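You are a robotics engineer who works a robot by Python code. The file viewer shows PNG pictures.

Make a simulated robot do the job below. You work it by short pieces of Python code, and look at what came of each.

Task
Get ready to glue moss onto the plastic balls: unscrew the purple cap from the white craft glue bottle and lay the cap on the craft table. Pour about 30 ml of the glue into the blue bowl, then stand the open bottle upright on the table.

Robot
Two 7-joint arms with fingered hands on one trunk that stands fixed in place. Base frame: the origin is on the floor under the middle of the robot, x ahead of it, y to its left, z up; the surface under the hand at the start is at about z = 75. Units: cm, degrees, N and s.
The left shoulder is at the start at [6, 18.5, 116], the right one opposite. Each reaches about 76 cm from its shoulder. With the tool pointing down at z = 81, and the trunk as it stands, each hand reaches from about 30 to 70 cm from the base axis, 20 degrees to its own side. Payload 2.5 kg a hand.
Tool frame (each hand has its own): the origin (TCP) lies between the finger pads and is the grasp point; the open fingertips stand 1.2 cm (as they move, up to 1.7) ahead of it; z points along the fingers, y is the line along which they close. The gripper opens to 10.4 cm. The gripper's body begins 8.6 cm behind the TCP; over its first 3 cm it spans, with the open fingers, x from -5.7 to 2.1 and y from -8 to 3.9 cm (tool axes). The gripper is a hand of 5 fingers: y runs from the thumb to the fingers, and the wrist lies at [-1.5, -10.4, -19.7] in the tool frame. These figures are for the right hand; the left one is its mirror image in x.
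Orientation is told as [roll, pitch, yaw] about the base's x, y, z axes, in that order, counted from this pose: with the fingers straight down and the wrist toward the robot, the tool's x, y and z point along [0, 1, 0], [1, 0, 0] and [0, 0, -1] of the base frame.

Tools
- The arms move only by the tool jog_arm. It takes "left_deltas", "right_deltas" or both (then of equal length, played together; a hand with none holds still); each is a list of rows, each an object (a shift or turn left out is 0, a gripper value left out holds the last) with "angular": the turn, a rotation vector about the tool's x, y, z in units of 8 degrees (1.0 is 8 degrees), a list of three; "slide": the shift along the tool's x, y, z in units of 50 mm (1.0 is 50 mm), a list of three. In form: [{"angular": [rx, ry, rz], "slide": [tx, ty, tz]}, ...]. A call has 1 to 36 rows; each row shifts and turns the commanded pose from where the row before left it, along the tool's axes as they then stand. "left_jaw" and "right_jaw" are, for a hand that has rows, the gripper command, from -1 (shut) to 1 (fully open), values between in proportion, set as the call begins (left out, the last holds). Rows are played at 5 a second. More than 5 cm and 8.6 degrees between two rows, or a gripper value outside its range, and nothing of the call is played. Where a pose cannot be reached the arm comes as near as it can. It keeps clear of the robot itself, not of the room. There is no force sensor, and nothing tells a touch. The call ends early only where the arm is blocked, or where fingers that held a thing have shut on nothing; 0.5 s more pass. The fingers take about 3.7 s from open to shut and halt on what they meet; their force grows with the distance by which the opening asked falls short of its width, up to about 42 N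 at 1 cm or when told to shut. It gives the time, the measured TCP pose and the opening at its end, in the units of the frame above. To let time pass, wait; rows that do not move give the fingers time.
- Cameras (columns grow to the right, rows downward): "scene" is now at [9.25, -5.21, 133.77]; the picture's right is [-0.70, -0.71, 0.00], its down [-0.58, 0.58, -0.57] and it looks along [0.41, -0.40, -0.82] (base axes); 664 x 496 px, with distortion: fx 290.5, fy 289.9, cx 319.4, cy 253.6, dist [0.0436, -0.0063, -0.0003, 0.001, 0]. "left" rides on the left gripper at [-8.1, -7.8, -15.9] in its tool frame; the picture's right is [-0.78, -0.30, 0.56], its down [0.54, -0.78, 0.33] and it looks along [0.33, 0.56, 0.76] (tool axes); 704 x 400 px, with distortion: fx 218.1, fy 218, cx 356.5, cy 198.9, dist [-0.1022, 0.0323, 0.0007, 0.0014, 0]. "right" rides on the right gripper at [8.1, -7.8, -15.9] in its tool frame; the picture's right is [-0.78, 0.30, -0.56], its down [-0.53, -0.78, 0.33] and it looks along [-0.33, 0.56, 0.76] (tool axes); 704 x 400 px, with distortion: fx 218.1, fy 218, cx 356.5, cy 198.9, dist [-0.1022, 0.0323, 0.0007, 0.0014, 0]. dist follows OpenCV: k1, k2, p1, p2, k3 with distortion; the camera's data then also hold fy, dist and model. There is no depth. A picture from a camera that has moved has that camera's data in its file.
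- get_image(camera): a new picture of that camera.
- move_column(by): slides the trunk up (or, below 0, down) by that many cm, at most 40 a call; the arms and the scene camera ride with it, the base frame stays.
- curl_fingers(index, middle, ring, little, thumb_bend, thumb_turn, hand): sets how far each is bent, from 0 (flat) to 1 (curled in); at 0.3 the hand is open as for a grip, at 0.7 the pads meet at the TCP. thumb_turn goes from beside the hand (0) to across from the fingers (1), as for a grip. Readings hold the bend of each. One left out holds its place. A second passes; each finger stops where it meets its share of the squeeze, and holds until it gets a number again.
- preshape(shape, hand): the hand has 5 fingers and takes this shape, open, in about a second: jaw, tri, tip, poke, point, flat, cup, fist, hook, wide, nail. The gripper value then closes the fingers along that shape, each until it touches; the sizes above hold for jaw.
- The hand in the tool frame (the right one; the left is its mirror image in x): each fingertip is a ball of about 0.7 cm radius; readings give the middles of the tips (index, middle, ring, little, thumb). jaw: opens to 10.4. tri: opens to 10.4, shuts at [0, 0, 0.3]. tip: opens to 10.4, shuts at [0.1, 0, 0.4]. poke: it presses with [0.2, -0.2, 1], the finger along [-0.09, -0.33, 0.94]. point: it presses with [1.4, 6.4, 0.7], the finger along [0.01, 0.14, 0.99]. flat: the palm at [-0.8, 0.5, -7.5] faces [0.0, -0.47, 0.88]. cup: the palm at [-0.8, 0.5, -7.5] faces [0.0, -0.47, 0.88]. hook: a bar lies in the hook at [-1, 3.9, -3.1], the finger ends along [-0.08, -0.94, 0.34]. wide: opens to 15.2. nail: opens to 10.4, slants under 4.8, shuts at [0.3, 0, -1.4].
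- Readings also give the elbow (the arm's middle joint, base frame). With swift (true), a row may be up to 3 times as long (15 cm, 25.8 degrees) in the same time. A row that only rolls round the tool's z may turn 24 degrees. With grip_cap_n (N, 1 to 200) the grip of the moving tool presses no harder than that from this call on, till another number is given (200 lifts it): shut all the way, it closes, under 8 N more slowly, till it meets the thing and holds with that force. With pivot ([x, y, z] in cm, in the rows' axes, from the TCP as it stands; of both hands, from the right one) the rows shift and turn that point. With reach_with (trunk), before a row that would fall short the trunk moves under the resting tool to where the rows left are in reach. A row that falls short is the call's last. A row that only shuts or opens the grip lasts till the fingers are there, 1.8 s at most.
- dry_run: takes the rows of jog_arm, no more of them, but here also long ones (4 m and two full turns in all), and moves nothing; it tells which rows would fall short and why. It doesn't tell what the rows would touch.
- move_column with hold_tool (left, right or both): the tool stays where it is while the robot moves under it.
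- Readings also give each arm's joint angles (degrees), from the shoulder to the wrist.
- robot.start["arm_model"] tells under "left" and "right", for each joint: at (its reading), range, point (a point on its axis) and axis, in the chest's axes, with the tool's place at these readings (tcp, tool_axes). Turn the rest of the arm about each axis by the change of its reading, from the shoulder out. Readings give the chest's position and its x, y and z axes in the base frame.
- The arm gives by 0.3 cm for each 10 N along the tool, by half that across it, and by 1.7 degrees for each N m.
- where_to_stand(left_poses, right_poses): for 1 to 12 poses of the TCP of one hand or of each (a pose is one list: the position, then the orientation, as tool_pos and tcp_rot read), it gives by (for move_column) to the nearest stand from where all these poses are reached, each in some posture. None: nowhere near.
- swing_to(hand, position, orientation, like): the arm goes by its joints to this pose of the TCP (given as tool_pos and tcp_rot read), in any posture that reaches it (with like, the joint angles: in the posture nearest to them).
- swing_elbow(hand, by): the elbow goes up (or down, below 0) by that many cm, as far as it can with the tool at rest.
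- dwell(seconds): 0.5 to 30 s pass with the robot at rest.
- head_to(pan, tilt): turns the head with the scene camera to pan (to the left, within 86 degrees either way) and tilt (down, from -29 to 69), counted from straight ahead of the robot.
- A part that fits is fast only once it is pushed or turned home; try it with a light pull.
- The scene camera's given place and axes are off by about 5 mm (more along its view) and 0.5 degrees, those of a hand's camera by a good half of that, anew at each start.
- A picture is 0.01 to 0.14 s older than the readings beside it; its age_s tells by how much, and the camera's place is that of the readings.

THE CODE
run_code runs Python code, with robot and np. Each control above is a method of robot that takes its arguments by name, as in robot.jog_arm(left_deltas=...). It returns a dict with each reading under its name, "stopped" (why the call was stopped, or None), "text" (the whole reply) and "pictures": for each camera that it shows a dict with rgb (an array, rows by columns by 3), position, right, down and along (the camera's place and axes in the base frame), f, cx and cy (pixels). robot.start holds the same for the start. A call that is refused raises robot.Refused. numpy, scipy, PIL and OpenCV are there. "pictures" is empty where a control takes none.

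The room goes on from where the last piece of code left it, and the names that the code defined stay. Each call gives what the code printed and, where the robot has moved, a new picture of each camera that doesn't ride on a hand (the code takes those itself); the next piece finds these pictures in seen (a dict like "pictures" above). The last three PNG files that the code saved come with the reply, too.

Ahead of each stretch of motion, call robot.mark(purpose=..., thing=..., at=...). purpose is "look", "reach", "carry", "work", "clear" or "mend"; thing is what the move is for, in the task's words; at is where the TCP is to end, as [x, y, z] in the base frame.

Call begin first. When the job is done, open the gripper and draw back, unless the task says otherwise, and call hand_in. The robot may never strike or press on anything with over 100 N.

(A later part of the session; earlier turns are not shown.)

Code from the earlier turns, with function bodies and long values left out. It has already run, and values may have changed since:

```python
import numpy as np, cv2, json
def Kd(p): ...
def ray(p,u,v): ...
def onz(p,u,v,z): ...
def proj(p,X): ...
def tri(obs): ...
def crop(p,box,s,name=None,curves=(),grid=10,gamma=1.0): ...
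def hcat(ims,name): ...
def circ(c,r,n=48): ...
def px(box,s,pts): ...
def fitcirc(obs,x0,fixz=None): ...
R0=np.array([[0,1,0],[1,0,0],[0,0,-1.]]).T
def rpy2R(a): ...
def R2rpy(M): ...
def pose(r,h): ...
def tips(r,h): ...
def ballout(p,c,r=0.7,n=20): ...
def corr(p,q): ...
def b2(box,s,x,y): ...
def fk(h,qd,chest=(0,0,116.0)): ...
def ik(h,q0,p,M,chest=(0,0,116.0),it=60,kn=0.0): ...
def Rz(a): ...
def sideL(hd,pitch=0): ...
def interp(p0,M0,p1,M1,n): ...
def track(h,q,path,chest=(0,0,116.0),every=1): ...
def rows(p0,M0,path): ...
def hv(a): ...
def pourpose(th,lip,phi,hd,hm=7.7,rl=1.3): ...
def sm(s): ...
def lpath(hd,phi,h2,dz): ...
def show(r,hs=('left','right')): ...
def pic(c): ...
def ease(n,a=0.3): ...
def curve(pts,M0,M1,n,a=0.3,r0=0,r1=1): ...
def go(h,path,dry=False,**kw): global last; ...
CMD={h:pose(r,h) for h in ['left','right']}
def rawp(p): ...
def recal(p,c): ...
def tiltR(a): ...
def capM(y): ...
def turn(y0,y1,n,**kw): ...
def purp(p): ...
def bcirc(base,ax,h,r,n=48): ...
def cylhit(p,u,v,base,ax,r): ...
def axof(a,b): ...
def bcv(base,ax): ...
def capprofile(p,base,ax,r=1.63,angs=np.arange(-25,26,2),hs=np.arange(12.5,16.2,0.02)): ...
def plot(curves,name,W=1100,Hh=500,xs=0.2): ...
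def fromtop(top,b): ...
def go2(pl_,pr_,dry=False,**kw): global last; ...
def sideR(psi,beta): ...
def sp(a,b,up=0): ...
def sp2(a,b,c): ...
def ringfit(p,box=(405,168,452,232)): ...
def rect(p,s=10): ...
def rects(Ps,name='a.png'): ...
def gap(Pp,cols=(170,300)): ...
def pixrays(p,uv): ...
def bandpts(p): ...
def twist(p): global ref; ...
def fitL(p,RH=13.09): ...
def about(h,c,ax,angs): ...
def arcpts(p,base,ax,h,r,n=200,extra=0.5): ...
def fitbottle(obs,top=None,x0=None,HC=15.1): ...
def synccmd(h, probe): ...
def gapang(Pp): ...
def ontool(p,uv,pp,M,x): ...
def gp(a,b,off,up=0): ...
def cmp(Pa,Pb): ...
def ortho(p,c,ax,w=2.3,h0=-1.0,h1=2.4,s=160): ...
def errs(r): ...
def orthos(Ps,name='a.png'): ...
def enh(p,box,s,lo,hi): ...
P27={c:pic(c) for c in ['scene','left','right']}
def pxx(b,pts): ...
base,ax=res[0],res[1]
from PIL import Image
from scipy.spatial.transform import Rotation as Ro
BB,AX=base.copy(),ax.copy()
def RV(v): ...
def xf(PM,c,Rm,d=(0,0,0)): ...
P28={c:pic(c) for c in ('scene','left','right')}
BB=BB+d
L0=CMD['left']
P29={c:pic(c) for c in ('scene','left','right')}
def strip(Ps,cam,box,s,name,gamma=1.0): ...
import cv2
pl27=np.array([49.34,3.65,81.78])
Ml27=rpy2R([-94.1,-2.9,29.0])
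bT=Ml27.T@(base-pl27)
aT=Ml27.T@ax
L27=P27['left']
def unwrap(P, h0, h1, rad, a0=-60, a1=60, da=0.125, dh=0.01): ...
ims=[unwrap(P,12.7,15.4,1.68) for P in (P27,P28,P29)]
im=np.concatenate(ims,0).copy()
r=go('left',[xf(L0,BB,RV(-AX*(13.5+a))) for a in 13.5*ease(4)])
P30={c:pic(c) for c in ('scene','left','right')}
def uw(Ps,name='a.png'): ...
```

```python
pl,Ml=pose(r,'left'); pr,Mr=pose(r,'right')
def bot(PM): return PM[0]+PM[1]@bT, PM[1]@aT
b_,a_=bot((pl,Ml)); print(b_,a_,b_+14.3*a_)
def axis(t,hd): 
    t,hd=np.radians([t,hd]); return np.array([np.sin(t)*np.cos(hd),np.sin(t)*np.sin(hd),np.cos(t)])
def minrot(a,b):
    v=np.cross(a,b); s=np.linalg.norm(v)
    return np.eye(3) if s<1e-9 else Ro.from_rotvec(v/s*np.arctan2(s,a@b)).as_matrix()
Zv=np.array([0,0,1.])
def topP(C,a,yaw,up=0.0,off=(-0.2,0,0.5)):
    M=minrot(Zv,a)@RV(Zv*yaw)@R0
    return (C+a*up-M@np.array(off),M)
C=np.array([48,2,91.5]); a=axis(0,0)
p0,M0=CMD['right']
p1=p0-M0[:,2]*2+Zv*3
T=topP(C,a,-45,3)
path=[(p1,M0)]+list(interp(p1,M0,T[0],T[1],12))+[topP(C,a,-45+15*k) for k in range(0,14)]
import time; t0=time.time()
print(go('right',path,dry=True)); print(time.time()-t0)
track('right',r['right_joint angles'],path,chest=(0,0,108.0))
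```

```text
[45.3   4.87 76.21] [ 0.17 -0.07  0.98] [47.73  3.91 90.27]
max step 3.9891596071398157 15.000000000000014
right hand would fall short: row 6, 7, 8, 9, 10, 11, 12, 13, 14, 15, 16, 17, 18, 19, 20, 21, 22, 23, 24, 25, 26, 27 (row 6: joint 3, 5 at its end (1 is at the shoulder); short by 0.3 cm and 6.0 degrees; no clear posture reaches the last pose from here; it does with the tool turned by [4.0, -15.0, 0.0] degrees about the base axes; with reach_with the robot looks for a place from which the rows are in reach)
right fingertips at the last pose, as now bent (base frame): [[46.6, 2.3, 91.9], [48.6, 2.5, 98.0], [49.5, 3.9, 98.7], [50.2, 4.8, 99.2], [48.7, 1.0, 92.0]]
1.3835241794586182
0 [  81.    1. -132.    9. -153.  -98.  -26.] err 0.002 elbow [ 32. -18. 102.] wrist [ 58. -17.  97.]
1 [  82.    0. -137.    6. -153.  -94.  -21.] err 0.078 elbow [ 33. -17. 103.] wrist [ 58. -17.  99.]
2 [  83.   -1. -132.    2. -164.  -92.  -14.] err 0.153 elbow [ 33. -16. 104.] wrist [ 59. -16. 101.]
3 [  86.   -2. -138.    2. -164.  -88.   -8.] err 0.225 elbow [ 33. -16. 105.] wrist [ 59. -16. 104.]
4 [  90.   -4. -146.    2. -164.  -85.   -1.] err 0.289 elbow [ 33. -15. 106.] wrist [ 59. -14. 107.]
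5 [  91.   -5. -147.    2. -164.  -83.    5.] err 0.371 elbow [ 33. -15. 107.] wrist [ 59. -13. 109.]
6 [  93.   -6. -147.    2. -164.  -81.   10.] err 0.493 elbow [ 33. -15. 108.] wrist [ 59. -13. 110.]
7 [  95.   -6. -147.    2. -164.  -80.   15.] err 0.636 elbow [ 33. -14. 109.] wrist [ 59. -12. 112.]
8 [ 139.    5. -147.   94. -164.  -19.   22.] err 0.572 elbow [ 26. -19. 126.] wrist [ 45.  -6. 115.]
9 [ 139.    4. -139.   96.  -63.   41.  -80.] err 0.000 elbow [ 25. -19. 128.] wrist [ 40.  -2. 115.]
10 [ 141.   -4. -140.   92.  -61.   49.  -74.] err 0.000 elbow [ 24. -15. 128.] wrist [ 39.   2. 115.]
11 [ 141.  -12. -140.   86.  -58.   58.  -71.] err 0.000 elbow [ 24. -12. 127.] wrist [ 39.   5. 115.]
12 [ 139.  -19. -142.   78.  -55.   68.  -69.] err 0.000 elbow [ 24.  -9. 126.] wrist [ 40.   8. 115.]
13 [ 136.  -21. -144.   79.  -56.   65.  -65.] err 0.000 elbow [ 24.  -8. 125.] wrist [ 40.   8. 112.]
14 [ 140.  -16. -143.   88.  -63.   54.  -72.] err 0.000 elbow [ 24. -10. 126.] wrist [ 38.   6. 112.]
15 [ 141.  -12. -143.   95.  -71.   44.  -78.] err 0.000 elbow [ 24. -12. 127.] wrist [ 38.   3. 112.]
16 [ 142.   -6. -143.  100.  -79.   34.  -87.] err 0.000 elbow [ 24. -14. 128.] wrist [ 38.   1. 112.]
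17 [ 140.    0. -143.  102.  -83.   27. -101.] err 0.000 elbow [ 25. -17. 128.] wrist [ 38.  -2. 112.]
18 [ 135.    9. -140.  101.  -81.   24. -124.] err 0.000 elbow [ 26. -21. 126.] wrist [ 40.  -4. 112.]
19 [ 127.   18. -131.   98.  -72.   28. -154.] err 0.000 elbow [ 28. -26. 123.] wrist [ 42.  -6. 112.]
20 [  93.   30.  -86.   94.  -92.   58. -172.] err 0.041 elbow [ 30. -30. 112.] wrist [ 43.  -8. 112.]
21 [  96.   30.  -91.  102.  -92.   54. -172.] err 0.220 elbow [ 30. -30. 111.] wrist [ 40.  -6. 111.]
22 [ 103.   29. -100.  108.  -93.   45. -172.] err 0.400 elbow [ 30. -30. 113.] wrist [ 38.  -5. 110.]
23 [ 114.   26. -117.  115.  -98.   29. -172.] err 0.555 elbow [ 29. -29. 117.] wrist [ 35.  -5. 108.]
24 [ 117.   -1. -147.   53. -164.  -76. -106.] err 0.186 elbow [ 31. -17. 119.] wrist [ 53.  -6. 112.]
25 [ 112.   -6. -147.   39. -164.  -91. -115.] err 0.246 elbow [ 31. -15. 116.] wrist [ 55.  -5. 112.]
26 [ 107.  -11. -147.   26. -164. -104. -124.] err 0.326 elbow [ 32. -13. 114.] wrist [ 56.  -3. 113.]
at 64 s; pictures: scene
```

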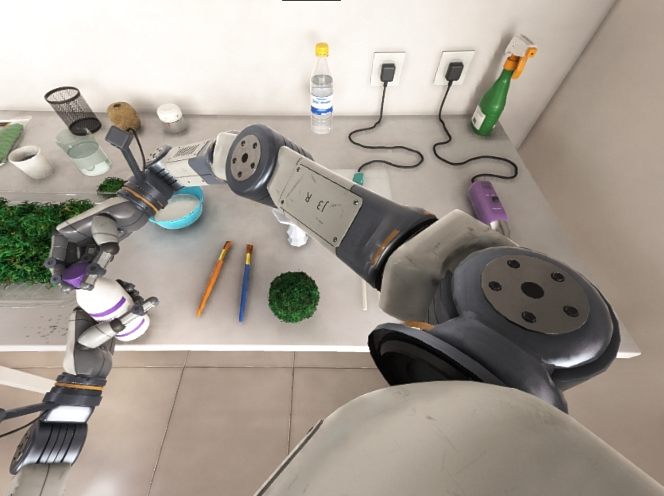

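```python
AM=robot.start['arm_model']
def zero_model(h):
    m=AM[h]; at=np.array(m['at'],float); P=np.array(m['point'],float); A=np.array(m['axis'],float)
    A/=np.linalg.norm(A,axis=1)[:,None]
    tcp=np.array(m['tcp'],float); T=np.array(m['tool_axes'],float)
    P=P.copy();A=A.copy()
    for i in range(7):
        Rm=RV(-A[i]*at[i])
        for k in range(i+1,7):
            P[k]=P[i]+Rm@(P[k]-P[i]); A[k]=Rm@A[k]
        tcp=P[i]+Rm@(tcp-P[i]); T=(Rm@T.T).T
    return P,A,tcp,T.T
ZM={h:zero_model(h) for h in ('left','right')}
for h in ZM:
    print(h); 
    for x in ZM[h]: print(x.round(3))
out=fk('right',r['right_joint angles'],(0,0,108.0)); print(len(out),[np.shape(o) for o in out]); print(out[0],out[1],pr,Mr)
```

```text
left
[[  6.    12.62   0.  ]
 [  6.    18.5    0.  ]
 [  6.    18.5   -8.1 ]
 [  8.    18.5  -27.  ]
 [  5.99  18.5  -35.32]
 [  6.    18.5  -53.01]
 [  6.    18.5  -58.5 ]]
[[ 0. -1.  0.]
 [ 1.  0. -0.]
 [ 0. -0.  1.]
 [-0. -1. -0.]
 [ 0. -0.  1.]
 [ 0. -1. -0.]
 [ 0. -0.  1.]]
[  2.48  17.   -75.05]
[[ 0.   0.8 -0.6]
 [ 1.   0.   0. ]
 [ 0.  -0.6 -0.8]]
right
[[  6.   -12.62   0.  ]
 [  6.   -18.5    0.  ]
 [  6.   -18.5   -8.1 ]
 [  8.   -18.5  -26.99]
 [  5.99 -18.5  -35.31]
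 [  5.99 -18.5  -52.99]
 [  5.99 -18.5  -58.5 ]]
[[ 0. -1.  0.]
 [-1.  0.  0.]
 [-0.  0. -1.]
 [-0. -1. -0.]
 [ 0.  0. -1.]
 [-0. -1. -0.]
 [ 0.  0. -1.]]
[  2.46 -17.   -75.04]
[[ 0.   0.8 -0.6]
 [ 1.   0.   0. ]
 [ 0.  -0.6 -0.8]]
4 [(3,), (3, 3), (7, 3), (7, 3)]
[46.44  4.47 90.19] [[-0.18  0.59 -0.78]
 [ 0.14  0.81  0.57]
 [ 0.97 -0.01 -0.23]] [46.36  4.39 90.39] [[-0.18  0.59 -0.78]
 [ 0.14  0.81  0.57]
 [ 0.97 -0.01 -0.23]]
at 64 s; pictures: none, as the robot has not moved
```

```python
def Rx_(a): return Ro.from_rotvec(np.outer(np.atleast_1d(a),[1,0,0])).as_matrix()
def Ry_(a): return Ro.from_rotvec(np.outer(np.atleast_1d(a),[0,1,0])).as_matrix()
LIM=np.array(AM['right']['range'])
SW=np.radians(np.arange(0,360,4.0))
def aik(h,p,M,cz=108.0):
    """all swivels x 2 wrist branches -> q (2,n,7), elbow (n,3)"""
    sg=1 if h=='left' else -1
    P,A,t0,T0=ZM[h]
    S=P[1]+[0.07,0.02,cz]; Rh=M@T0.T; W=p+Rh@(P[5]-t0)
    u=P[3]-P[1]; f=P[5]-P[3]; D=np.linalg.norm(W-S)
    qs=np.radians(np.linspace(8.7,150,400)); ds=np.linalg.norm(u+Ry_(-qs)@f,axis=1)
    if D>ds[0] or D<ds[-1]: return None
    q4=np.interp(-D,-ds,qs); R4=Ry_(-q4)[0]; w0=(u+R4@f)/D; n=(W-S)/D
    e0=u-w0*(u@w0); e0/=np.linalg.norm(e0)+1e-12
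    dn=-Zv+n*n[2]; dn/=np.linalg.norm(dn)
    Rb=np.stack([n,dn,np.cross(n,dn)],1)@np.stack([w0,e0,np.cross(w0,e0)],1).T
    R3=Ro.from_rotvec(np.outer(SW*sg,n)).as_matrix()@Rb
    import warnings
    with warnings.catch_warnings():
        warnings.simplefilter('ignore')
        e=Ro.from_matrix(R3).as_euler('YXZ',degrees=True)
        Rw=np.transpose(R3@R4,(0,2,1))@Rh
        w=Ro.from_matrix(Rw).as_euler('ZYZ',degrees=True)
    q=np.stack([-e[:,0],sg*e[:,1],sg*e[:,2],np.full(len(SW),np.degrees(q4)),sg*w[:,0],-w[:,1],sg*w[:,2]],1)
    q2=q.copy(); q2[:,4]=(q[:,4]+360)%360-180; q2[:,6]=(q[:,6]+360)%360-180; q2[:,5]*=-1
    return np.stack([q2,q]),S+R3@u,W
def marg(q): return np.minimum(q-LIM[:,0],LIM[:,1]-q).min(-1)
q,E,W=aik('right',pr,Mr); k=np.argmin(np.abs(q[1]-r['right_joint angles']).sum(1)); print(np.degrees(SW[k]),q[1,k],E[k])
q,E,W=aik('left',pl,Ml); k=np.argmin(np.abs(q[0]-r['left_joint angles']).sum(1)); print(np.degrees(SW[k]),q[0,k],E[k])
np.set_printoptions(linewidth=200)
def table(C,a,sw,cz=108,yaws=range(-210,121,30)):
    k=int(sw/4)
    for y in yaws:
        o=aik('right',*topP(np.array(C,float),a,y),cz)
        if o is None: print(y,'far'); continue
        q,E,W=o; ok=marg(q)>5
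        rg=[ (int(np.degrees(SW[:45][x[:45]]).min()),int(np.degrees(SW[:45][x[:45]]).max())) if x[:45].any() else None for x in ok]
        print(y,q[0,k].round(0),W.round(0),rg)
for C,t,hd in [((48,-2,92),0,0),((47,-3,92),25,-135),((46,-4,92),40,-135)]:
    print(C,t,hd); table(C,axis(t,hd),100)
```

```text
132.0 [  84.89    8.54 -133.44   32.76 -152.43  -84.04  -34.04] [ 32.75 -21.05 104.23]
48.00000000000001 [ 14.05  29.58 -38.88  84.4  -17.32  27.32 143.59] [13.43 30.76 85.  ]
(48, -2, 92) 0 0
-210 far
-180 far
-150 far
-120 [ 96. -24. -97.  12. -97. 127. -31.] [ 52.   8. 112.] [None, None]
-90 [ 99.  -7. -96.  55. -99. 121. -35.] [ 47.   8. 112.] [(128, 152), (128, 152)]
-60 [ 101.    3.  -95.   78. -107.  113.  -51.] [ 42.   6. 112.] [(108, 160), (108, 160)]
-30 [ 102.   14.  -95.   96. -113.  100.  -71.] [ 38.   2. 112.] [(88, 160), (88, 160)]
0 [ 103.   26.  -97.  106. -115.   80.  -97.] [ 38.  -3. 112.] [(52, 152), (52, 152)]
30 [ 105.   34.  -99.  105. -105.   59. -132.] [ 40.  -8. 112.] [(28, 144), (20, 144)]
60 [ 104.   36. -101.   95.  -77.   50.  177.] [ 44. -12. 112.] [(16, 136), (16, 136)]
90 [ 102.   29. -101.   77.  -51.   62.  129.] [ 49. -12. 112.] [(24, 140), (24, 124)]
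120 [ 99.  16. -99.  54. -42.  86.  95.] [ 54. -10. 112.] [(44, 140), (44, 119)]
(47, -3, 92) 25 -135
-210 [ 102.   29. -101.   74.  -42.   78.   61.] [ 50. -13. 112.] [(44, 136), (44, 119)]
-180 [102.  20. -99.  68. -52.  92.  42.] [ 51.  -8. 114.] [(68, 144), (68, 136)]
-150 [103.  15. -97.  70. -66. 100.  24.] [ 49.  -3. 115.] [(84, 148), (84, 128)]
-120 [103.  14. -95.  80. -81. 103.   8.] [ 44.   0. 114.] [(92, 152), None]
-90 [103.  16. -95.  95. -98. 104.  -8.] [ 39.   1. 113.] [(92, 156), (148, 156)]
-60 [ 102.   22.  -96.  110. -115.  100.  -26.] [ 35.  -1. 111.] [(88, 160), (88, 160)]
-30 [ 101.   30.  -99.  123. -133.   89.  -47.] [ 32.  -5. 109.] [(0, 152), (0, 152)]
0 [ 100.   42. -104.  129. -147.   69.  -71.] [ 31. -10. 107.] [(56, 136), (0, 136)]
30 [ 101.   52. -107.  126. -148.   40. -101.] [ 33. -15. 106.] [(24, 116), (0, 128)]
60 [ 101.   54. -107.  116. -102.   19. -171.] [ 38. -18. 106.] [(0, 124), (0, 124)]
90 [ 101.   49. -105.  102.  -45.   34.  111.] [ 43. -19. 108.] [(0, 128), (0, 112)]
120 [ 101.   40. -103.   86.  -38.   57.   82.] [ 47. -17. 110.] [(20, 132), (20, 112)]
(46, -4, 92) 40 -135
-210 [ 103.   43. -104.   92.  -41.   62.   52.] [ 46. -18. 110.] [(28, 132), (28, 116)]
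-180 [ 105.   36. -101.   90.  -54.   74.   39.] [ 46. -13. 113.] [(48, 136), (48, 132)]
-150 [106.  31. -99.  94. -69.  82.  28.] [ 43.  -9. 114.] [(64, 144), (64, 132)]
-120 [105.  28. -97. 103. -86.  89.  17.] [ 39.  -5. 114.] [(76, 148), (76, 124)]
-90 [ 104.   28.  -97.  114. -106.   93.    4.] [ 34.  -4. 112.] [(80, 152), None]
-60 [ 101.   31. -100.  126. -128.   94.  -12.] [ 30.  -5. 108.] [(76, 152), (76, 96)]
-30 [  98.   39. -106.  135. -153.   86.  -32.] [ 28.  -8. 105.] [(84, 140), (0, 119)]
0 [  95.   51. -111.  137. -175.   66.  -54.] [ 28. -13. 102.] [None, (0, 128)]
30 [  93.   61. -112.  132.  171.   36.  -73.] [ 30. -18. 101.] [(32, 119), (0, 119)]
60 [  93.   64. -110.  122.  161.    5.  -87.] [ 34. -21. 101.] [(0, 116), (0, 116)]
90 [  96.   59. -108.  110.  -23.   22.   77.] [ 39. -23. 103.] [(0, 119), (0, 119)]
120 [ 100.   52. -106.   99.  -31.   44.   64.] [ 43. -21. 107.] [(8, 124), (8, 104)]
at 64 s; pictures: none, as the robot has not moved
```

```python
def leftP(C,a,hd,h=14.3):
    """left pose with bottle point h at C, axis a, tool z heading hd (before tilting)"""
    ez=np.array([0,0,1.]); f=ez-aT*(ez@aT); f/=np.linalg.norm(f)
    Bt=np.stack([f,np.cross(aT,f),aT],1)
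    M=minrot(Zv,a)@RV(Zv*hd)@Bt.T
    return (np.array(C,float)-M@(bT+h*aT),M)
C=np.array([46,-4,94.]); a=axis(30,-135)
for hd in (-40,-55,-70,-85,-100):
    Lp=leftP(C,a,hd); q,E,W=aik('left',*Lp); print(hd,Lp[0].round(1),W.round(0),[ (q[0,k].round(0).tolist(),E[k].round(0).tolist()) for k in (5,12)])
table(C,a,104,yaws=range(-240,61,30))
q0=np.array(r['right_joint angles'])
p1=p0-M0[:,2]*2.5+Zv*5
q,E,W=aik('right',p1,M0) if aik('right',p1,M0) else (None,None,None); print(W)
```

```text
-40 [52.1 -4.1 88. ] [35.  4. 76.] [([16.0, 4.0, -43.0, 69.0, 41.0, 51.0, 31.0], [15.0, 19.0, 82.0]), ([29.0, 13.0, -68.0, 69.0, 70.0, 64.0, 20.0], [20.0, 23.0, 85.0])]
-55 [51.4 -4.8 87.4] [36.  8. 78.] [([13.0, 8.0, -36.0, 78.0, 21.0, 34.0, 52.0], [14.0, 21.0, 82.0]), ([26.0, 20.0, -61.0, 78.0, 59.0, 45.0, 31.0], [19.0, 26.0, 85.0])]
-70 [50.5 -5.3 86.8] [38. 11. 80.] [([13.0, 10.0, -28.0, 81.0, -20.0, 27.0, 96.0], [14.0, 22.0, 82.0]), ([25.0, 23.0, -53.0, 81.0, 36.0, 30.0, 57.0], [18.0, 28.0, 86.0])]
-85 [49.5 -5.5 86.3] [40. 14. 82.] [([17.0, 11.0, -23.0, 80.0, -55.0, 36.0, 134.0], [15.0, 23.0, 83.0]), ([27.0, 25.0, -48.0, 80.0, -8.0, 26.0, 104.0], [19.0, 29.0, 86.0])]
-100 [48.4 -5.5 85.9] [44. 16. 84.] [([23.0, 10.0, -19.0, 75.0, -69.0, 52.0, 151.0], [18.0, 23.0, 84.0]), ([32.0, 25.0, -45.0, 75.0, -36.0, 38.0, 137.0], [21.0, 28.0, 88.0])]
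-240 [ 108.   45. -110.   93.  -30.   52.   75.] [ 45. -19. 111.] [(16, 128), (16, 108)]
-210 [ 108.   35. -107.   82.  -37.   72.   57.] [ 48. -16. 113.] [(40, 136), (40, 119)]
-180 [ 109.   27. -103.   78.  -48.   86.   41.] [ 49. -11. 116.] [(64, 140), (64, 132)]
-150 [ 109.   22. -101.   81.  -62.   94.   25.] [ 46.  -6. 117.] [(80, 148), (80, 132)]
-120 [110.  20. -98.  90. -78.  98.  11.] [ 42.  -2. 116.] [(88, 152), None]
-90 [109.  22. -98. 104. -95.  99.  -4.] [ 37.  -1. 115.] [(92, 156), None]
-60 [ 108.   26.  -99.  118. -113.   96.  -20.] [ 32.  -3. 112.] [(88, 160), (88, 132)]
-30 [ 107.   35. -103.  129. -133.   86.  -41.] [ 30.  -7. 110.] [(0, 148), (0, 148)]
0 [ 108.   46. -110.  135. -151.   66.  -63.] [ 29. -12. 107.] [(56, 132), (0, 132)]
30 [ 110.   56. -116.  131. -158.   36.  -90.] [ 31. -17. 106.] [(24, 104), (0, 119)]
60 [ 111.   59. -117.  121. -107.   11. -165.] [ 36. -20. 107.] [(0, 119), (0, 119)]
[ 58.39 -16.85  98.99]
at 64 s; pictures: none, as the robot has not moved
```

```python
C=np.array([46,-3.5,95.]); a=axis(30,-135)
Y0=-200
Th=topP(C,a,Y0,5.0)
q,E,W=aik('right',*Th); qT=q[0,25]; print(qT,W)
p1=p0-M0[:,2]*1.5+Zv*4+np.array([-0.5,-1,0])
q,E,W=aik('right',p1,M0); q1=q[1,33]; print(q1)
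def jpath(q1,qT,bump,N=200):
    out=[]
    for s in np.linspace(0,1,N):
        qq=q1+(qT-q1)*s+np.array(bump)*np.sin(np.pi*s)
        o=fk('right',qq,(0.07,0.02,108.0)); out.append((o[0],o[1]))
    return out
for bump in ([0,0,0,0,0,0,0],[15,5,0,25,0,0,0],[15,12,0,35,0,0,0]):
    J=jpath(q1,qT,bump)
    print(bump,sum(np.degrees(Ro.from_matrix(J[i][1].T@J[i+1][1]).magnitude()) for i in range(len(J)-1)))
    for x in J[::22]: print('  ',x[0].round(1),x[1][:,2].round(2),(x[0]+x[1]@[8.1,-7.8,-15.9]).round(0))
print(Th[0])
```

```text
[ 112.92   35.54 -100.78   82.51  -38.94   83.47   56.69] [ 46.81 -15.3  119.64]
[  89.21   10.17 -133.09   31.78 -153.1   -88.06  -30.34]
[0, 0, 0, 0, 0, 0, 0] 237.85418902817872
   [47.3  2.5 94.4] [-0.79  0.56 -0.24] [ 54. -12. 106.]
   [ 54.9   5.  100. ] [-0.54  0.84 -0.02] [ 57. -12. 109.]
   [ 62.6   4.  105.1] [-0.2   0.95  0.24] [ 61. -15. 111.]
   [ 69.1   0.5 108. ] [0.18 0.88 0.43] [ 63. -18. 111.]
   [ 73.2  -3.7 107.8] [0.54 0.69 0.48] [ 64. -21. 110.]
   [ 74.   -6.8 105. ] [0.81 0.48 0.33] [ 63. -22. 107.]
   [ 71.1  -7.6 101.3] [0.94 0.33 0.04] [ 59. -22. 106.]
   [64.6 -6.7 98.3] [ 0.9   0.29 -0.32] [ 54. -22. 106.]
   [55.2 -5.4 97.6] [ 0.69  0.33 -0.64] [ 49. -21. 108.]
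   [44.5 -5.5 99.5] [ 0.37  0.35 -0.86] [ 44. -21. 111.]
[15, 5, 0, 25, 0, 0, 0] 228.12630444298327
   [47.3  2.5 94.4] [-0.79  0.56 -0.24] [ 54. -12. 106.]
   [ 52.2   6.1 102.7] [-0.61  0.79 -0.01] [ 56. -11. 111.]
   [ 56.4   7.4 110.3] [-0.37  0.89  0.25] [ 58. -11. 115.]
   [ 59.8   7.  115.1] [-0.06  0.89  0.45] [ 58. -12. 118.]
   [ 62.2   5.4 116.2] [0.28 0.82 0.5 ] [ 58. -14. 118.]
   [ 63.1   3.2 113.8] [0.59 0.71 0.38] [ 57. -15. 116.]
   [ 61.9   0.8 109.1] [0.8  0.59 0.11] [ 54. -17. 113.]
   [ 58.1  -1.6 104. ] [ 0.85  0.47 -0.25] [ 51. -18. 111.]
   [ 51.9  -3.6 100.3] [ 0.69  0.39 -0.61] [ 47. -19. 110.]
   [44.3 -5.5 99.6] [ 0.37  0.35 -0.86] [ 43. -21. 111.]
[15, 12, 0, 35, 0, 0, 0] 226.40134157022942
   [47.3  2.5 94.4] [-0.79  0.56 -0.24] [ 54. -12. 106.]
   [ 51.5   5.2 102.3] [-0.62  0.79  0.02] [ 56. -12. 110.]
   [ 55.    5.9 109.4] [-0.37  0.88  0.29] [ 57. -13. 114.]
   [ 57.6   5.3 113.6] [-0.06  0.88  0.47] [ 57. -14. 116.]
   [ 59.2   4.  114.2] [0.28 0.82 0.5 ] [ 56. -15. 115.]
   [ 59.7   2.1 111.6] [0.58 0.73 0.36] [ 55. -17. 114.]
   [ 58.7  -0.1 107.3] [0.78 0.62 0.08] [ 52. -18. 111.]
   [ 55.6  -2.3 102.8] [ 0.82  0.5  -0.28] [ 49. -19. 110.]
   [50.6 -4.1 99.8] [ 0.67  0.4  -0.62] [ 46. -20. 110.]
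   [44.3 -5.5 99.6] [ 0.37  0.35 -0.86] [ 43. -21. 111.]
[44.   -5.62 99.67]
at 64 s; pictures: none, as the robot has not moved
```

```python
Th=topP(C,a,Y0,5.0)
q,E,W=aik('right',*Th); qT=q[0,25]
def slerpM(Ma,Mb,s): return Ro.from_rotvec(s*Ro.from_matrix(Mb@Ma.T).as_rotvec()).as_matrix()@Ma
J=[(p0+(p1-p0)*s,M0) for s in np.linspace(0,1,20)[:-1]]
for s in np.linspace(0,1,300):
    qq=q1+(qT-q1)*s+np.array([0,6,0,34,0,0,0])*np.sin(np.pi*s)+np.array([17,0,0,0,0,0,0])*np.sin(np.pi*s**2.4)
    o=fk('right',qq,(0.07,0.02,108.0)); J.append((o[0],o[1]))
e0=p1-J[19][0]; e1=Th[0]-J[-1][0]
J=J[:19]+[(x[0]+e0*(1-s)+e1*s,x[1]) for x,s in zip(J[19:],np.linspace(0,1,300))]
J[-1]=Th
def resample(J,n,dp=2.5,da=8.0,acc=0.1):
    w=[max(np.linalg.norm(J[i+1][0]-J[i][0])/dp,np.degrees(Ro.from_matrix(J[i][1].T@J[i+1][1]).magnitude())/da)+1e-9 for i in range(len(J)-1)]
    cs=np.concatenate([[0],np.cumsum(w)]); out=[]
    for s in ease(n,acc)*cs[-1]:
        i=min(np.searchsorted(cs,s,'right')-1,len(J)-2); t=(s-cs[i])/(cs[i+1]-cs[i])
        out.append((J[i][0]+(J[i+1][0]-J[i][0])*t,slerpM(J[i][1],J[i+1][1],t)))
    return out
RP=resample(J,34)
LT=leftP(C,a,-55)
LP=[CMD['left']]*7+[(CMD['left'][0]+(LT[0]-CMD['left'][0])*s+Zv*1.0*np.sin(np.pi*s),slerpM(CMD['left'][1],LT[1],s)) for s in ease(18)]+[LT]*9
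HP=np.array([[0.3,3.3,0.6],[0,-3.3,0.6],[-1.1,2,-2.2],[-2.8,2,-2.5],[-4.5,2,-3.5],[-5,1,-8],[0,0,0]])
for i in range(0,34,1):
    b_,a_=bot(LP[i]); X=RP[i][0]+HP@RP[i][1].T-b_; hh=X@a_; rr=np.linalg.norm(X-np.outer(hh,a_),axis=1)
    cl=np.hypot(np.maximum(hh-15.1,0),np.maximum(rr-np.interp(hh,[10,13],[2.75,1.68]),0))
    if i%2==1 or i<4: print(i,RP[i][0].round(1),cl.min().round(1),cl.argmin())
print(go2(LP,RP,dry=True))
print(go('right',RP[1::2]+[topP(C,a,Y0+15*k) for k in range(0,19)],dry=True))
```

```text
0 [46.7  4.2 90.3] 0.0 6
1 [46.8  3.8 91.3] 0.1 6
2 [47.1  3.1 93. ] 1.3 3
3 [47.6  3.1 94.8] 2.6 3
5 [49.4  5.9 97.4] 4.0 4
7 [ 51.3   7.7 100. ] 5.8 4
9 [ 53.3   8.8 102.2] 6.3 5
11 [ 55.1   9.3 104.1] 6.2 5
13 [ 56.6   9.3 105.5] 6.4 5
15 [ 57.7   8.7 106.6] 7.1 5
17 [ 58.3   7.5 107.6] 8.5 5
19 [ 58.2   5.6 108.5] 10.6 5
21 [ 57.4   3.3 109.1] 12.8 5
23 [ 55.9   1.  108.8] 13.2 2
25 [ 53.7  -1.1 107.4] 10.1 0
27 [ 51.1  -2.8 105.1] 6.5 0
29 [ 48.   -4.2 102.5] 3.9 0
31 [ 45.   -5.2 100.3] 4.0 0
33 [44.  -5.6 99.7] 4.4 1
every row is in reach
left fingertips at the last pose, as now bent (base frame): [[51.1, -3.8, 89.4], [50.9, -3.3, 87.1], [51.5, -2.7, 85.8], [52.8, -1.6, 85.1], [49.2, -6.6, 86.1]]
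right fingertips at the last pose, as now bent (base frame): [[42.8, -5.2, 99.2], [42.3, -6.9, 105.4], [42.5, -5.8, 106.7], [42.9, -5.1, 107.7], [44.9, -6.2, 99.8]]
max step 5.000000050000005 15.581258205026026
every row is in reach
right fingertips at the last pose, as now bent (base frame): [[45.6, -2.3, 95.8], [44.1, -6.1, 100.7], [45.3, -7.1, 101.6], [46.1, -7.9, 102.1], [44.9, -4.3, 94.8]]
at 64 s; pictures: scene
```

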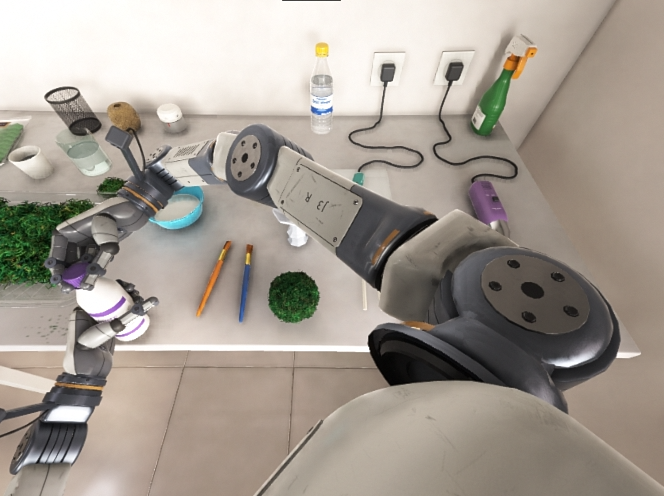

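```python
robot.mark(purpose='reach',thing='purple cap of the white craft glue bottle',at=[float(v) for v in topP(C,a,Y0)[0]])
r=go('right',[CMD['right']],right_jaw=0.1); show(r); errs(r)
if r['right_gripper_width']>4.5:
    r=go2(LP,RP); show(r)
P31={c:pic(c) for c in ('scene','left','right')}
strip([P31],'left',(250,40,550,300),4,'a.png'); strip([P31],'right',(250,100,500,330),4,'b.png')
```

```text
err [ 0.08 -0.17  0.24] [ 0.05  0.15 -1.11]
t 65.9 stopped None chest [0.07, 0.02, 108.04]
left [46.86, 0.53, 82.78] [-99.3, -0.4, 2.5] w 3.27 
  q [12.6, 28.3, -36.2, 83.7, -19.6, 28.7, 145.0] elbow [13.02, 30.23, 84.41] 
  tips [[-0.84, 0.72, -0.57], [1.02, -0.71, -1.29], [2.53, -0.88, -1.74], [4.13, 0.05, -1.88], [-0.07, -3.9, 0.62]] [0.73, 0.79, 0.79, 0.74, 0.32, 0.98]
right [46.68, 4.21, 90.25] [76.1, 0.2, 53.4] w 5.84 
  q [83.9, 7.8, -133.1, 29.8, -152.8, -85.2, -33.6] elbow [32.53, -20.71, 103.55] 
  tips [[-0.04, 3.53, 0.38], [-0.95, -0.45, -4.48], [-2.61, -0.62, -5.57], [-3.68, -0.73, -6.44], [0.0, -3.73, 0.29]] [0.47, 0.92, 0.95, 0.97, 0.48, 1.0]
["right joints allow a turn about the tool's z of: [40.0, -10.0]"]
err left [0.06 0.4  0.07] [-0.67 -0.37  0.64]
err right [ 0.08 -0.17  0.24] [ 0.05  0.15 -1.11]
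err left [-0.07 -0.08  0.05] [-0.02  0.25 -0.02]
err right [-0.14  0.13  0.17] [-0.1  -0.18 -0.5 ]
t 74.9 stopped None chest [-0.07, -0.09, 107.87]
left [51.33, -4.38, 88.46] [-97.3, -39.5, 34.9] w 3.25 
  q [14.9, 11.8, -39.2, 81.0, 30.4, 32.5, 46.2] elbow [13.98, 22.88, 82.01] 
  tips [[-0.84, 0.72, -0.57], [1.02, -0.71, -1.29], [2.53, -0.88, -1.74], [4.1, -0.01, -1.98], [-0.18, -3.78, 0.6]] [0.73, 0.79, 0.79, 0.75, 0.32, 0.98]
right [43.86, -5.49, 99.84] [-27.6, 12.4, 156.5] w 5.75 
  q [111.7, 35.9, -98.3, 83.2, -40.7, 83.8, 58.7] elbow [27.42, -32.8, 115.95] 
  tips [[-0.04, 3.53, 0.38], [-0.81, -0.41, -4.67], [-2.52, -0.67, -5.51], [-3.74, -0.75, -6.19], [0.06, -3.58, 0.27]] [0.47, 0.93, 0.95, 0.96, 0.49, 1.0]
["left joints allow a turn about the tool's z of: [260.0, -30.0]", "right joints allow a turn about the tool's z of: [100.0, -250.0]"]
at 75 s; pictures: scene, a.png, b.png
```

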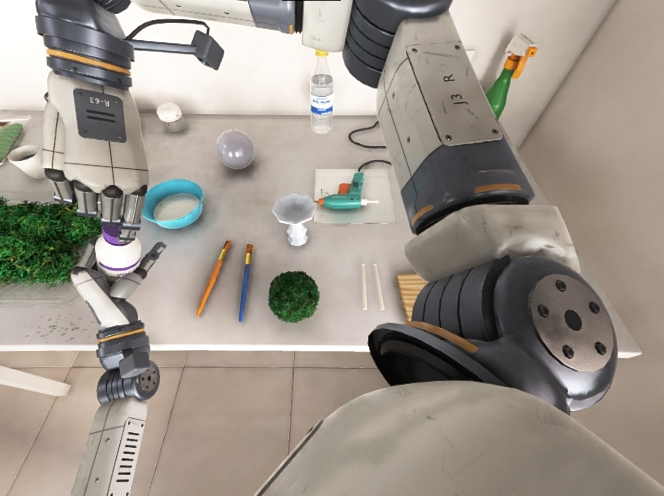

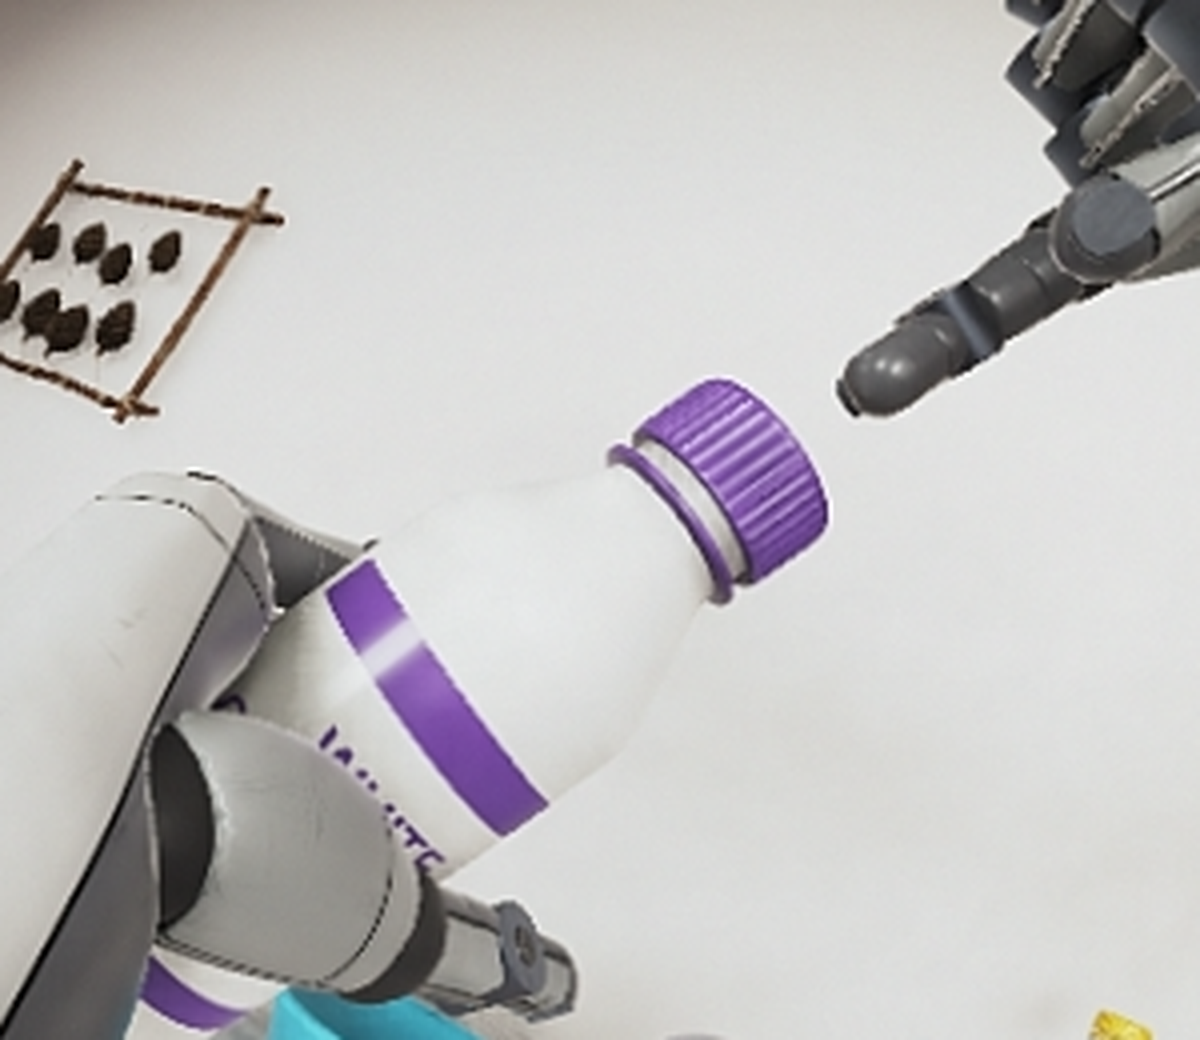

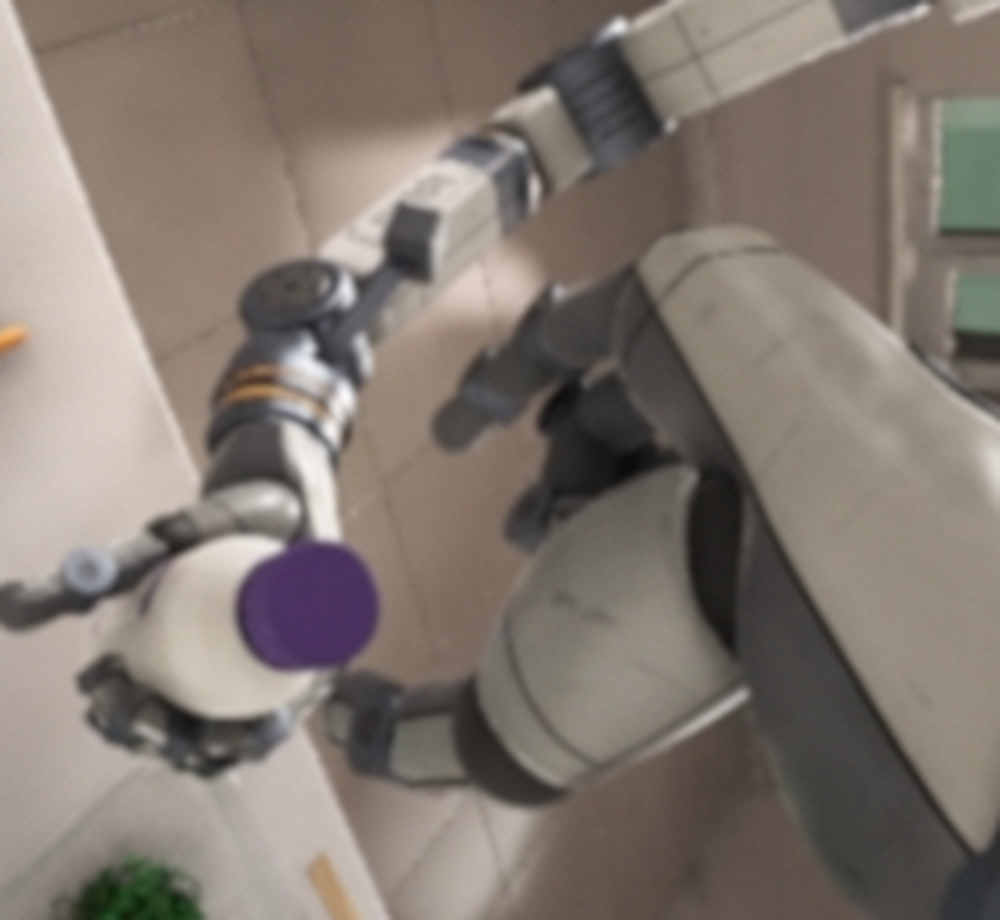

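```python
from scipy.optimize import least_squares
from scipy.spatial import ConvexHull
def ring3(c,a,rad,n=90):
    u=np.cross(a,[0.3,0.9,0.1]); u/=np.linalg.norm(u); v=np.cross(a,u); t=np.linspace(0,2*np.pi,n)
    return c+rad*(np.outer(np.cos(t),u)+np.outer(np.sin(t),v))
def hulld(uv,pts):
    H=ConvexHull(uv); return (pts@H.equations[:,:2].T+H.equations[:,2]).max(1)
def curved(uv,pts):
    A=uv[:-1];B=uv[1:];d=B-A
    t=np.clip(((pts[:,None]-A)*d).sum(-1)/(d*d).sum(-1),0,1)
    return np.linalg.norm(pts[:,None]-(A+t[...,None]*d),axis=-1).min(1)
lb=((250,40),4); rb=((250,100),4)
Lc,Rc,Sc=P31['left'],P31['right'],P31['scene']
silL=pxx(lb,[(650,419),(675,399),(722,378),(760,400),(795,440),(820,480),(830,515),(805,552),(780,568)])
silR=pxx(rb,[(320,541),(355,553),(378,600),(368,640),(335,665),(295,670),(260,657),(239,610),(250,572),(285,549)])
circs=[(Lc,8.64,2.75,pxx(lb,[(385,582),(428,645),(470,712),(520,775),(545,800)])),
(Lc,7.9,2.75,pxx(lb,[(330,608),(377,688),(420,748),(465,802),(497,832)])),
(Lc,13.09,1.6,pxx(lb,[(630,458),(665,487),(700,530),(722,575)])),
(Lc,2.2,2.75,pxx(lb,[(152,983),(185,1008),(225,1024)]))]
bodyR=pxx(rb,[(215,539),(170,570),(147,630),(175,690),(240,719),(290,700)])
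bodyL=pxx(lb,[(410,527),(575,784)])
pl,Ml=pose(r,'left'); pr,Mr=pose(r,'right'); b0,a0=bot((pl,Ml))
def resid(x):
    A=a0+x[3]*Mr[:,0]+x[4]*Mr[:,1]; A/=np.linalg.norm(A); top=x[:3]; B=top-15.1*A; rc=x[5]
    X=np.concatenate([ring3(top,A,rc-0.12),ring3(top-0.12*A,A,rc),ring3(top-1.6*A,A,rc)])
    o=[hulld(np.array(proj(Lc,X)),silL),hulld(np.array(proj(Rc,X)),silR)]
    for k,(P,h,rad,pts) in enumerate(circs): o.append(curved(np.array(proj(P,ring3(B+(h+x[6+k])*A,A,rad))),pts))
    X=np.concatenate([ring3(B+10*A,A,2.75),ring3(B+9.5*A,A,2.75)]); o.append(0.3*hulld(np.array(proj(Rc,X)),bodyR[[0,4,5]]))
    X=np.concatenate([ring3(B+10*A,A,2.75),ring3(B+2*A,A,2.75)]); o.append(hulld(np.array(proj(Lc,X)),bodyL))
    o.append(x[6:]*5); o.append(x[3:5]*15)
    return np.concatenate(o)
s=least_squares(resid,np.r_[b0+15.1*a0,0,0,1.68,0,0,0,0]); x=s.x; print(x.round(3),np.sqrt(np.mean(s.fun**2))); print(s.fun.round(1))
A=a0+x[3]*Mr[:,0]+x[4]*Mr[:,1]; A/=np.linalg.norm(A); top=x[:3]; B=top-15.1*A
print('pred top',b0+15.1*a0,a0,'fit',top,A)
print('in right tool',Mr.T@(top-pr),Mr.T@A,'in left tool',Ml.T@(B-pl),Ml.T@A)
def over(P,box,s,curves,name,gamma=1.0):
    im=P['rgb'][box[1]:box[3],box[0]:box[2]]; im=(255*(im/255.)**gamma).astype(np.uint8)
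    im=np.array(Image.fromarray(im).resize((im.shape[1]*s,im.shape[0]*s),Image.LANCZOS))
    for X in curves:
        uv=(np.array(proj(P,X))+0.5-np.array(box[:2]))*s
        for u,v in uv:
            if np.isfinite(u) and abs(u)<1e4 and abs(v)<1e4: cv2.circle(im,(int(u),int(v)),1,(255,0,0),-1)
    if name: Image.fromarray(im).save(name)
    return im
def bcs(B,A): return [ring3(B+h*A,A,rad) for h,rad in [(0.3,2.75),(2.2,2.75),(8.27,2.75),(13.09,1.6),(13.5,1.68),(15.1,1.68)]]
tp=pr+np.array(r['right_fingertips'])@Mr.T
def ball(P,c,rad=0.7):
    d=c-np.array(P['position']); return ring3(c,d/np.linalg.norm(d),rad,30)
over(Lc,(250,40,550,300),4,bcs(B,A)+[ball(Lc,tp[0])],'a.png'); over(Rc,(250,180,400,310),7,bcs(B,A)+[ball(Rc,tp[0]),ball(Rc,tp[4])],'b.png'); over(Sc,(60,190,180,310),8,bcs(B,A)+[ball(Sc,tp[0])],'c.png');
```

```text
[45.99 -4.05 95.98 -0.01 -0.01  1.71 -0.17 -0.37 -0.1  -0.32] 0.6557363652204956
[ 0.   0.4  0.7  0.2 -0.2  0.3  1.   1.1  0.6 -1.5 -0.3  0.2 -0.  -0.3 -0.4 -0.2 -0.6 -0.9 -1.3  0.5  0.6  0.8  0.6  0.   0.1  0.2  0.3  0.1  0.2  0.3  0.   0.3  0.2  0.2  0.1  0.4 -0.3  0.4  0.2
 -0.9 -1.1 -0.9 -1.9 -0.5 -1.6 -0.2 -0.1]
pred top [45.68 -3.85 95.77] [-0.35 -0.35  0.87] fit [45.99 -4.05 95.98] [-0.34 -0.34  0.88]
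in right tool [-0.04 -0.52  4.61] [-0.02 -0.02 -1.  ] in left tool [ 5.66 -1.33 -5.39] [-0.96  0.19  0.21]
at 75 s; pictures: a.png, b.png, c.png
```

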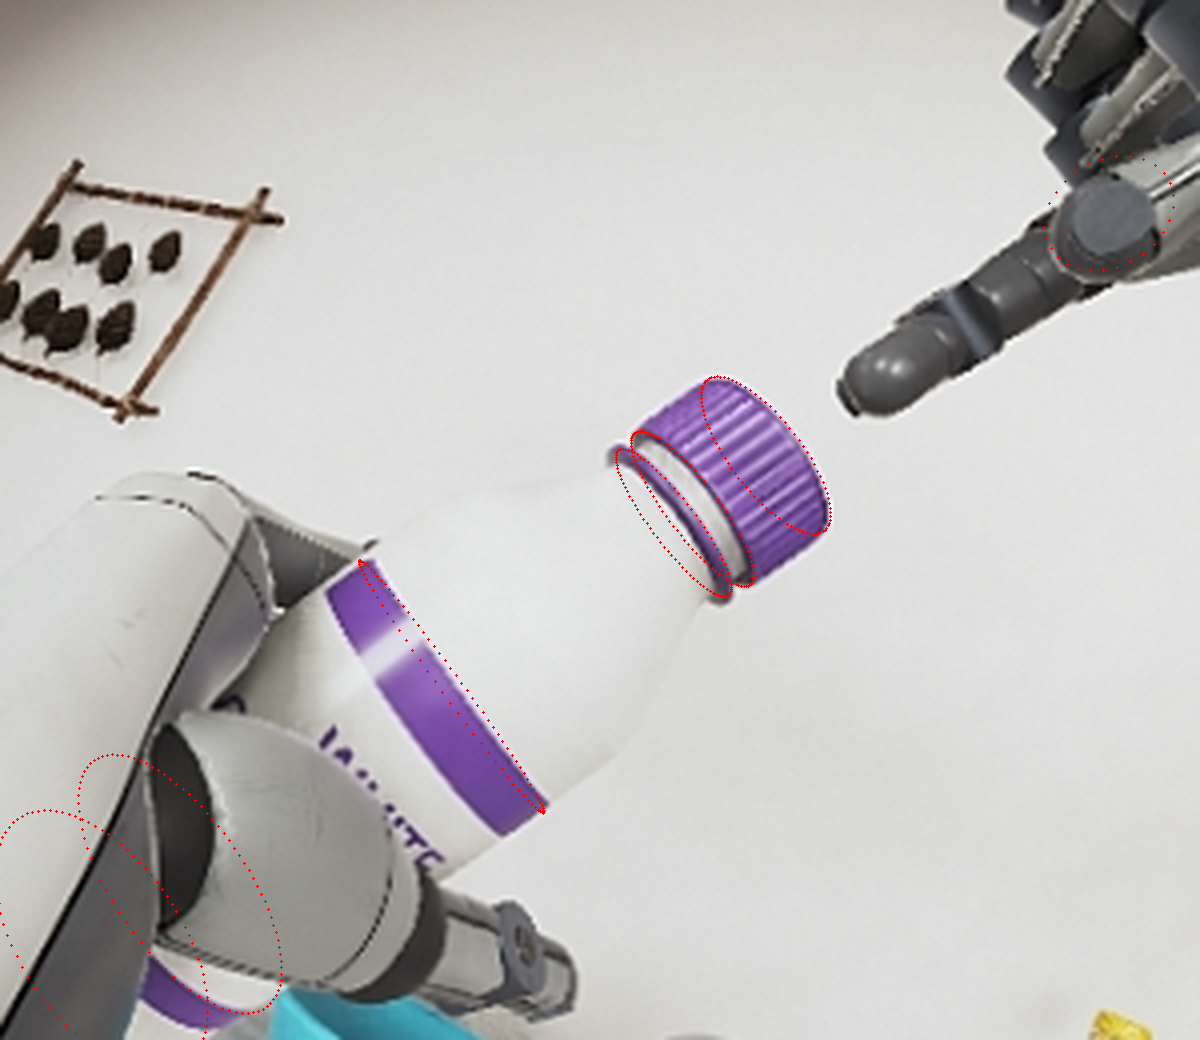

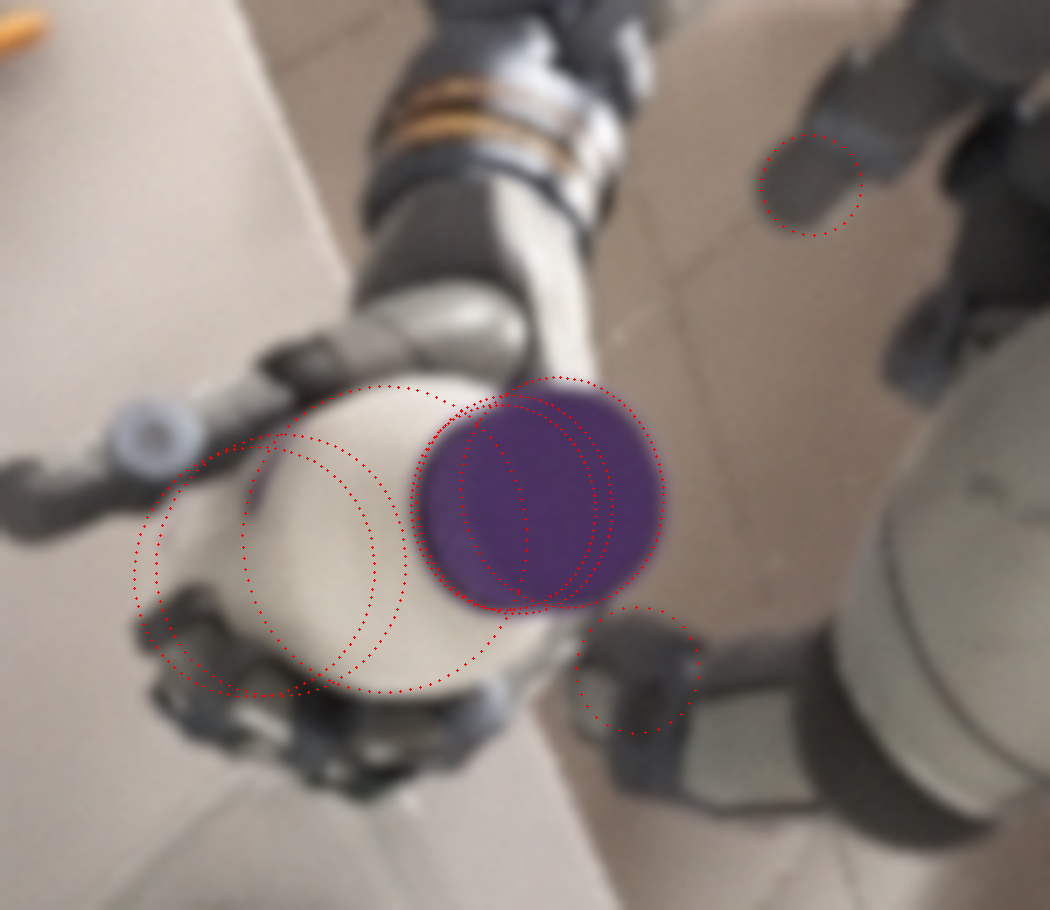

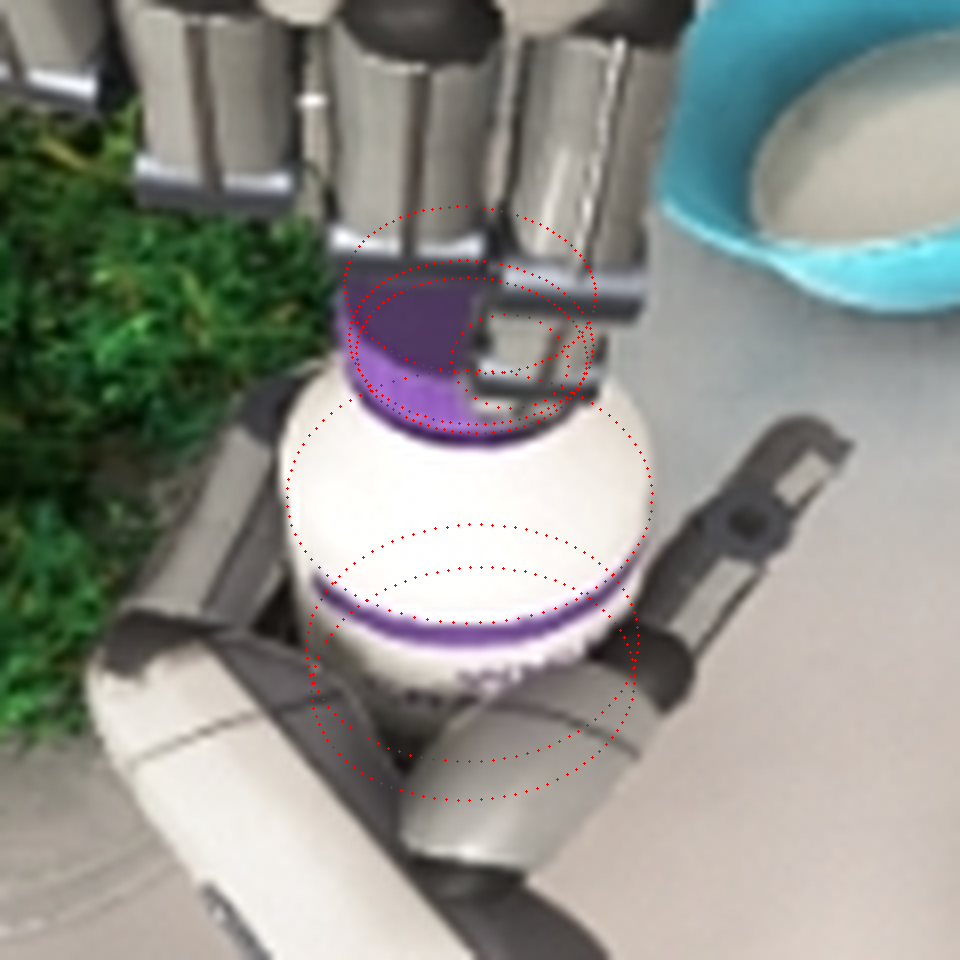

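```python
A=np.array([-0.345,-0.345,0.873]); A/=np.linalg.norm(A)
top=np.array([45.92,-3.95,95.87]); Cm=top-0.8*A
bT=Ml.T@(top-15.2*A-pl); aT=Ml.T@A; print(bT,aT)
r=robot.preshape(shape='tri',hand='right')
bias=np.array([-0.1,0.1,0.12])
G=topP(Cm-bias,A,Y0,0,off=(-0.2,0,0.45))
P0_=CMD['right']
path=[(P0_[0]+(G[0]-P0_[0])*s,slerpM(P0_[1],G[1],s)) for s in ease(8)]
r=go('right',path,right_jaw=-0.12,grip_cap_n=14); show(r); errs(r)
P32={c:pic(c) for c in ('scene','left','right')}
pl,Ml=pose(r,'left'); pr,Mr=pose(r,'right'); tp=pr+np.array(r['right_fingertips'])@Mr.T
B,A_=bot((pl,Ml)); print('cap mid in right tool',Mr.T@(B+14.4*A_-pr))
for c,box,s_,nm in (('left',(370,90,500,220),7,'a.png'),('right',(280,170,410,300),7,'b.png'),('scene',(60,190,180,310),8,'c.png')):
    over(P32[c],box,s_,bcs(B+0.1*A_,A_)[3:]+[ball(P32[c],tp[k]) for k in (0,1,4)],nm,0.8)
```

```text
[ 5.84 -1.33 -5.54] [-0.96  0.18  0.21]
err [-0.1   0.    0.07] [-0.03  0.34 -0.48]
t 77.8 stopped None chest [-0.07, -0.09, 107.87]
left [51.32, -4.38, 88.46] [-97.3, -39.5, 34.9] w 3.23 
  q [14.9, 11.8, -39.2, 81.0, 30.4, 32.5, 46.2] elbow [13.98, 22.88, 82.01] 
  tips [[-0.84, 0.72, -0.57], [1.02, -0.71, -1.29], [2.53, -0.88, -1.74], [4.1, -0.01, -1.98], [-0.18, -3.78, 0.6]] [0.73, 0.79, 0.79, 0.75, 0.32, 0.98]
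right [45.99, -4.1, 95.43] [-26.7, 11.6, 156.7] w 4.52 
  q [106.0, 30.8, -99.7, 77.1, -42.8, 81.5, 55.1] elbow [29.58, -30.72, 114.32] 
  tips [[0.84, 3.04, 0.39], [-0.93, 3.02, 0.27], [-2.52, -0.67, -5.51], [-3.57, -0.76, -6.19], [0.04, -3.12, 0.26]] [0.52, 0.53, 0.95, 0.96, 0.53, 1.0]
["right joints allow a turn about the tool's z of: [100.0, -300.0]"]
err left [-0.08 -0.08  0.05] [-0.02  0.25 -0.02]
err right [-0.1   0.    0.07] [-0.03  0.34 -0.48]
cap mid in right tool [-0.3   0.04  0.44]
at 78 s; pictures: scene, a.png, b.png, c.png
```

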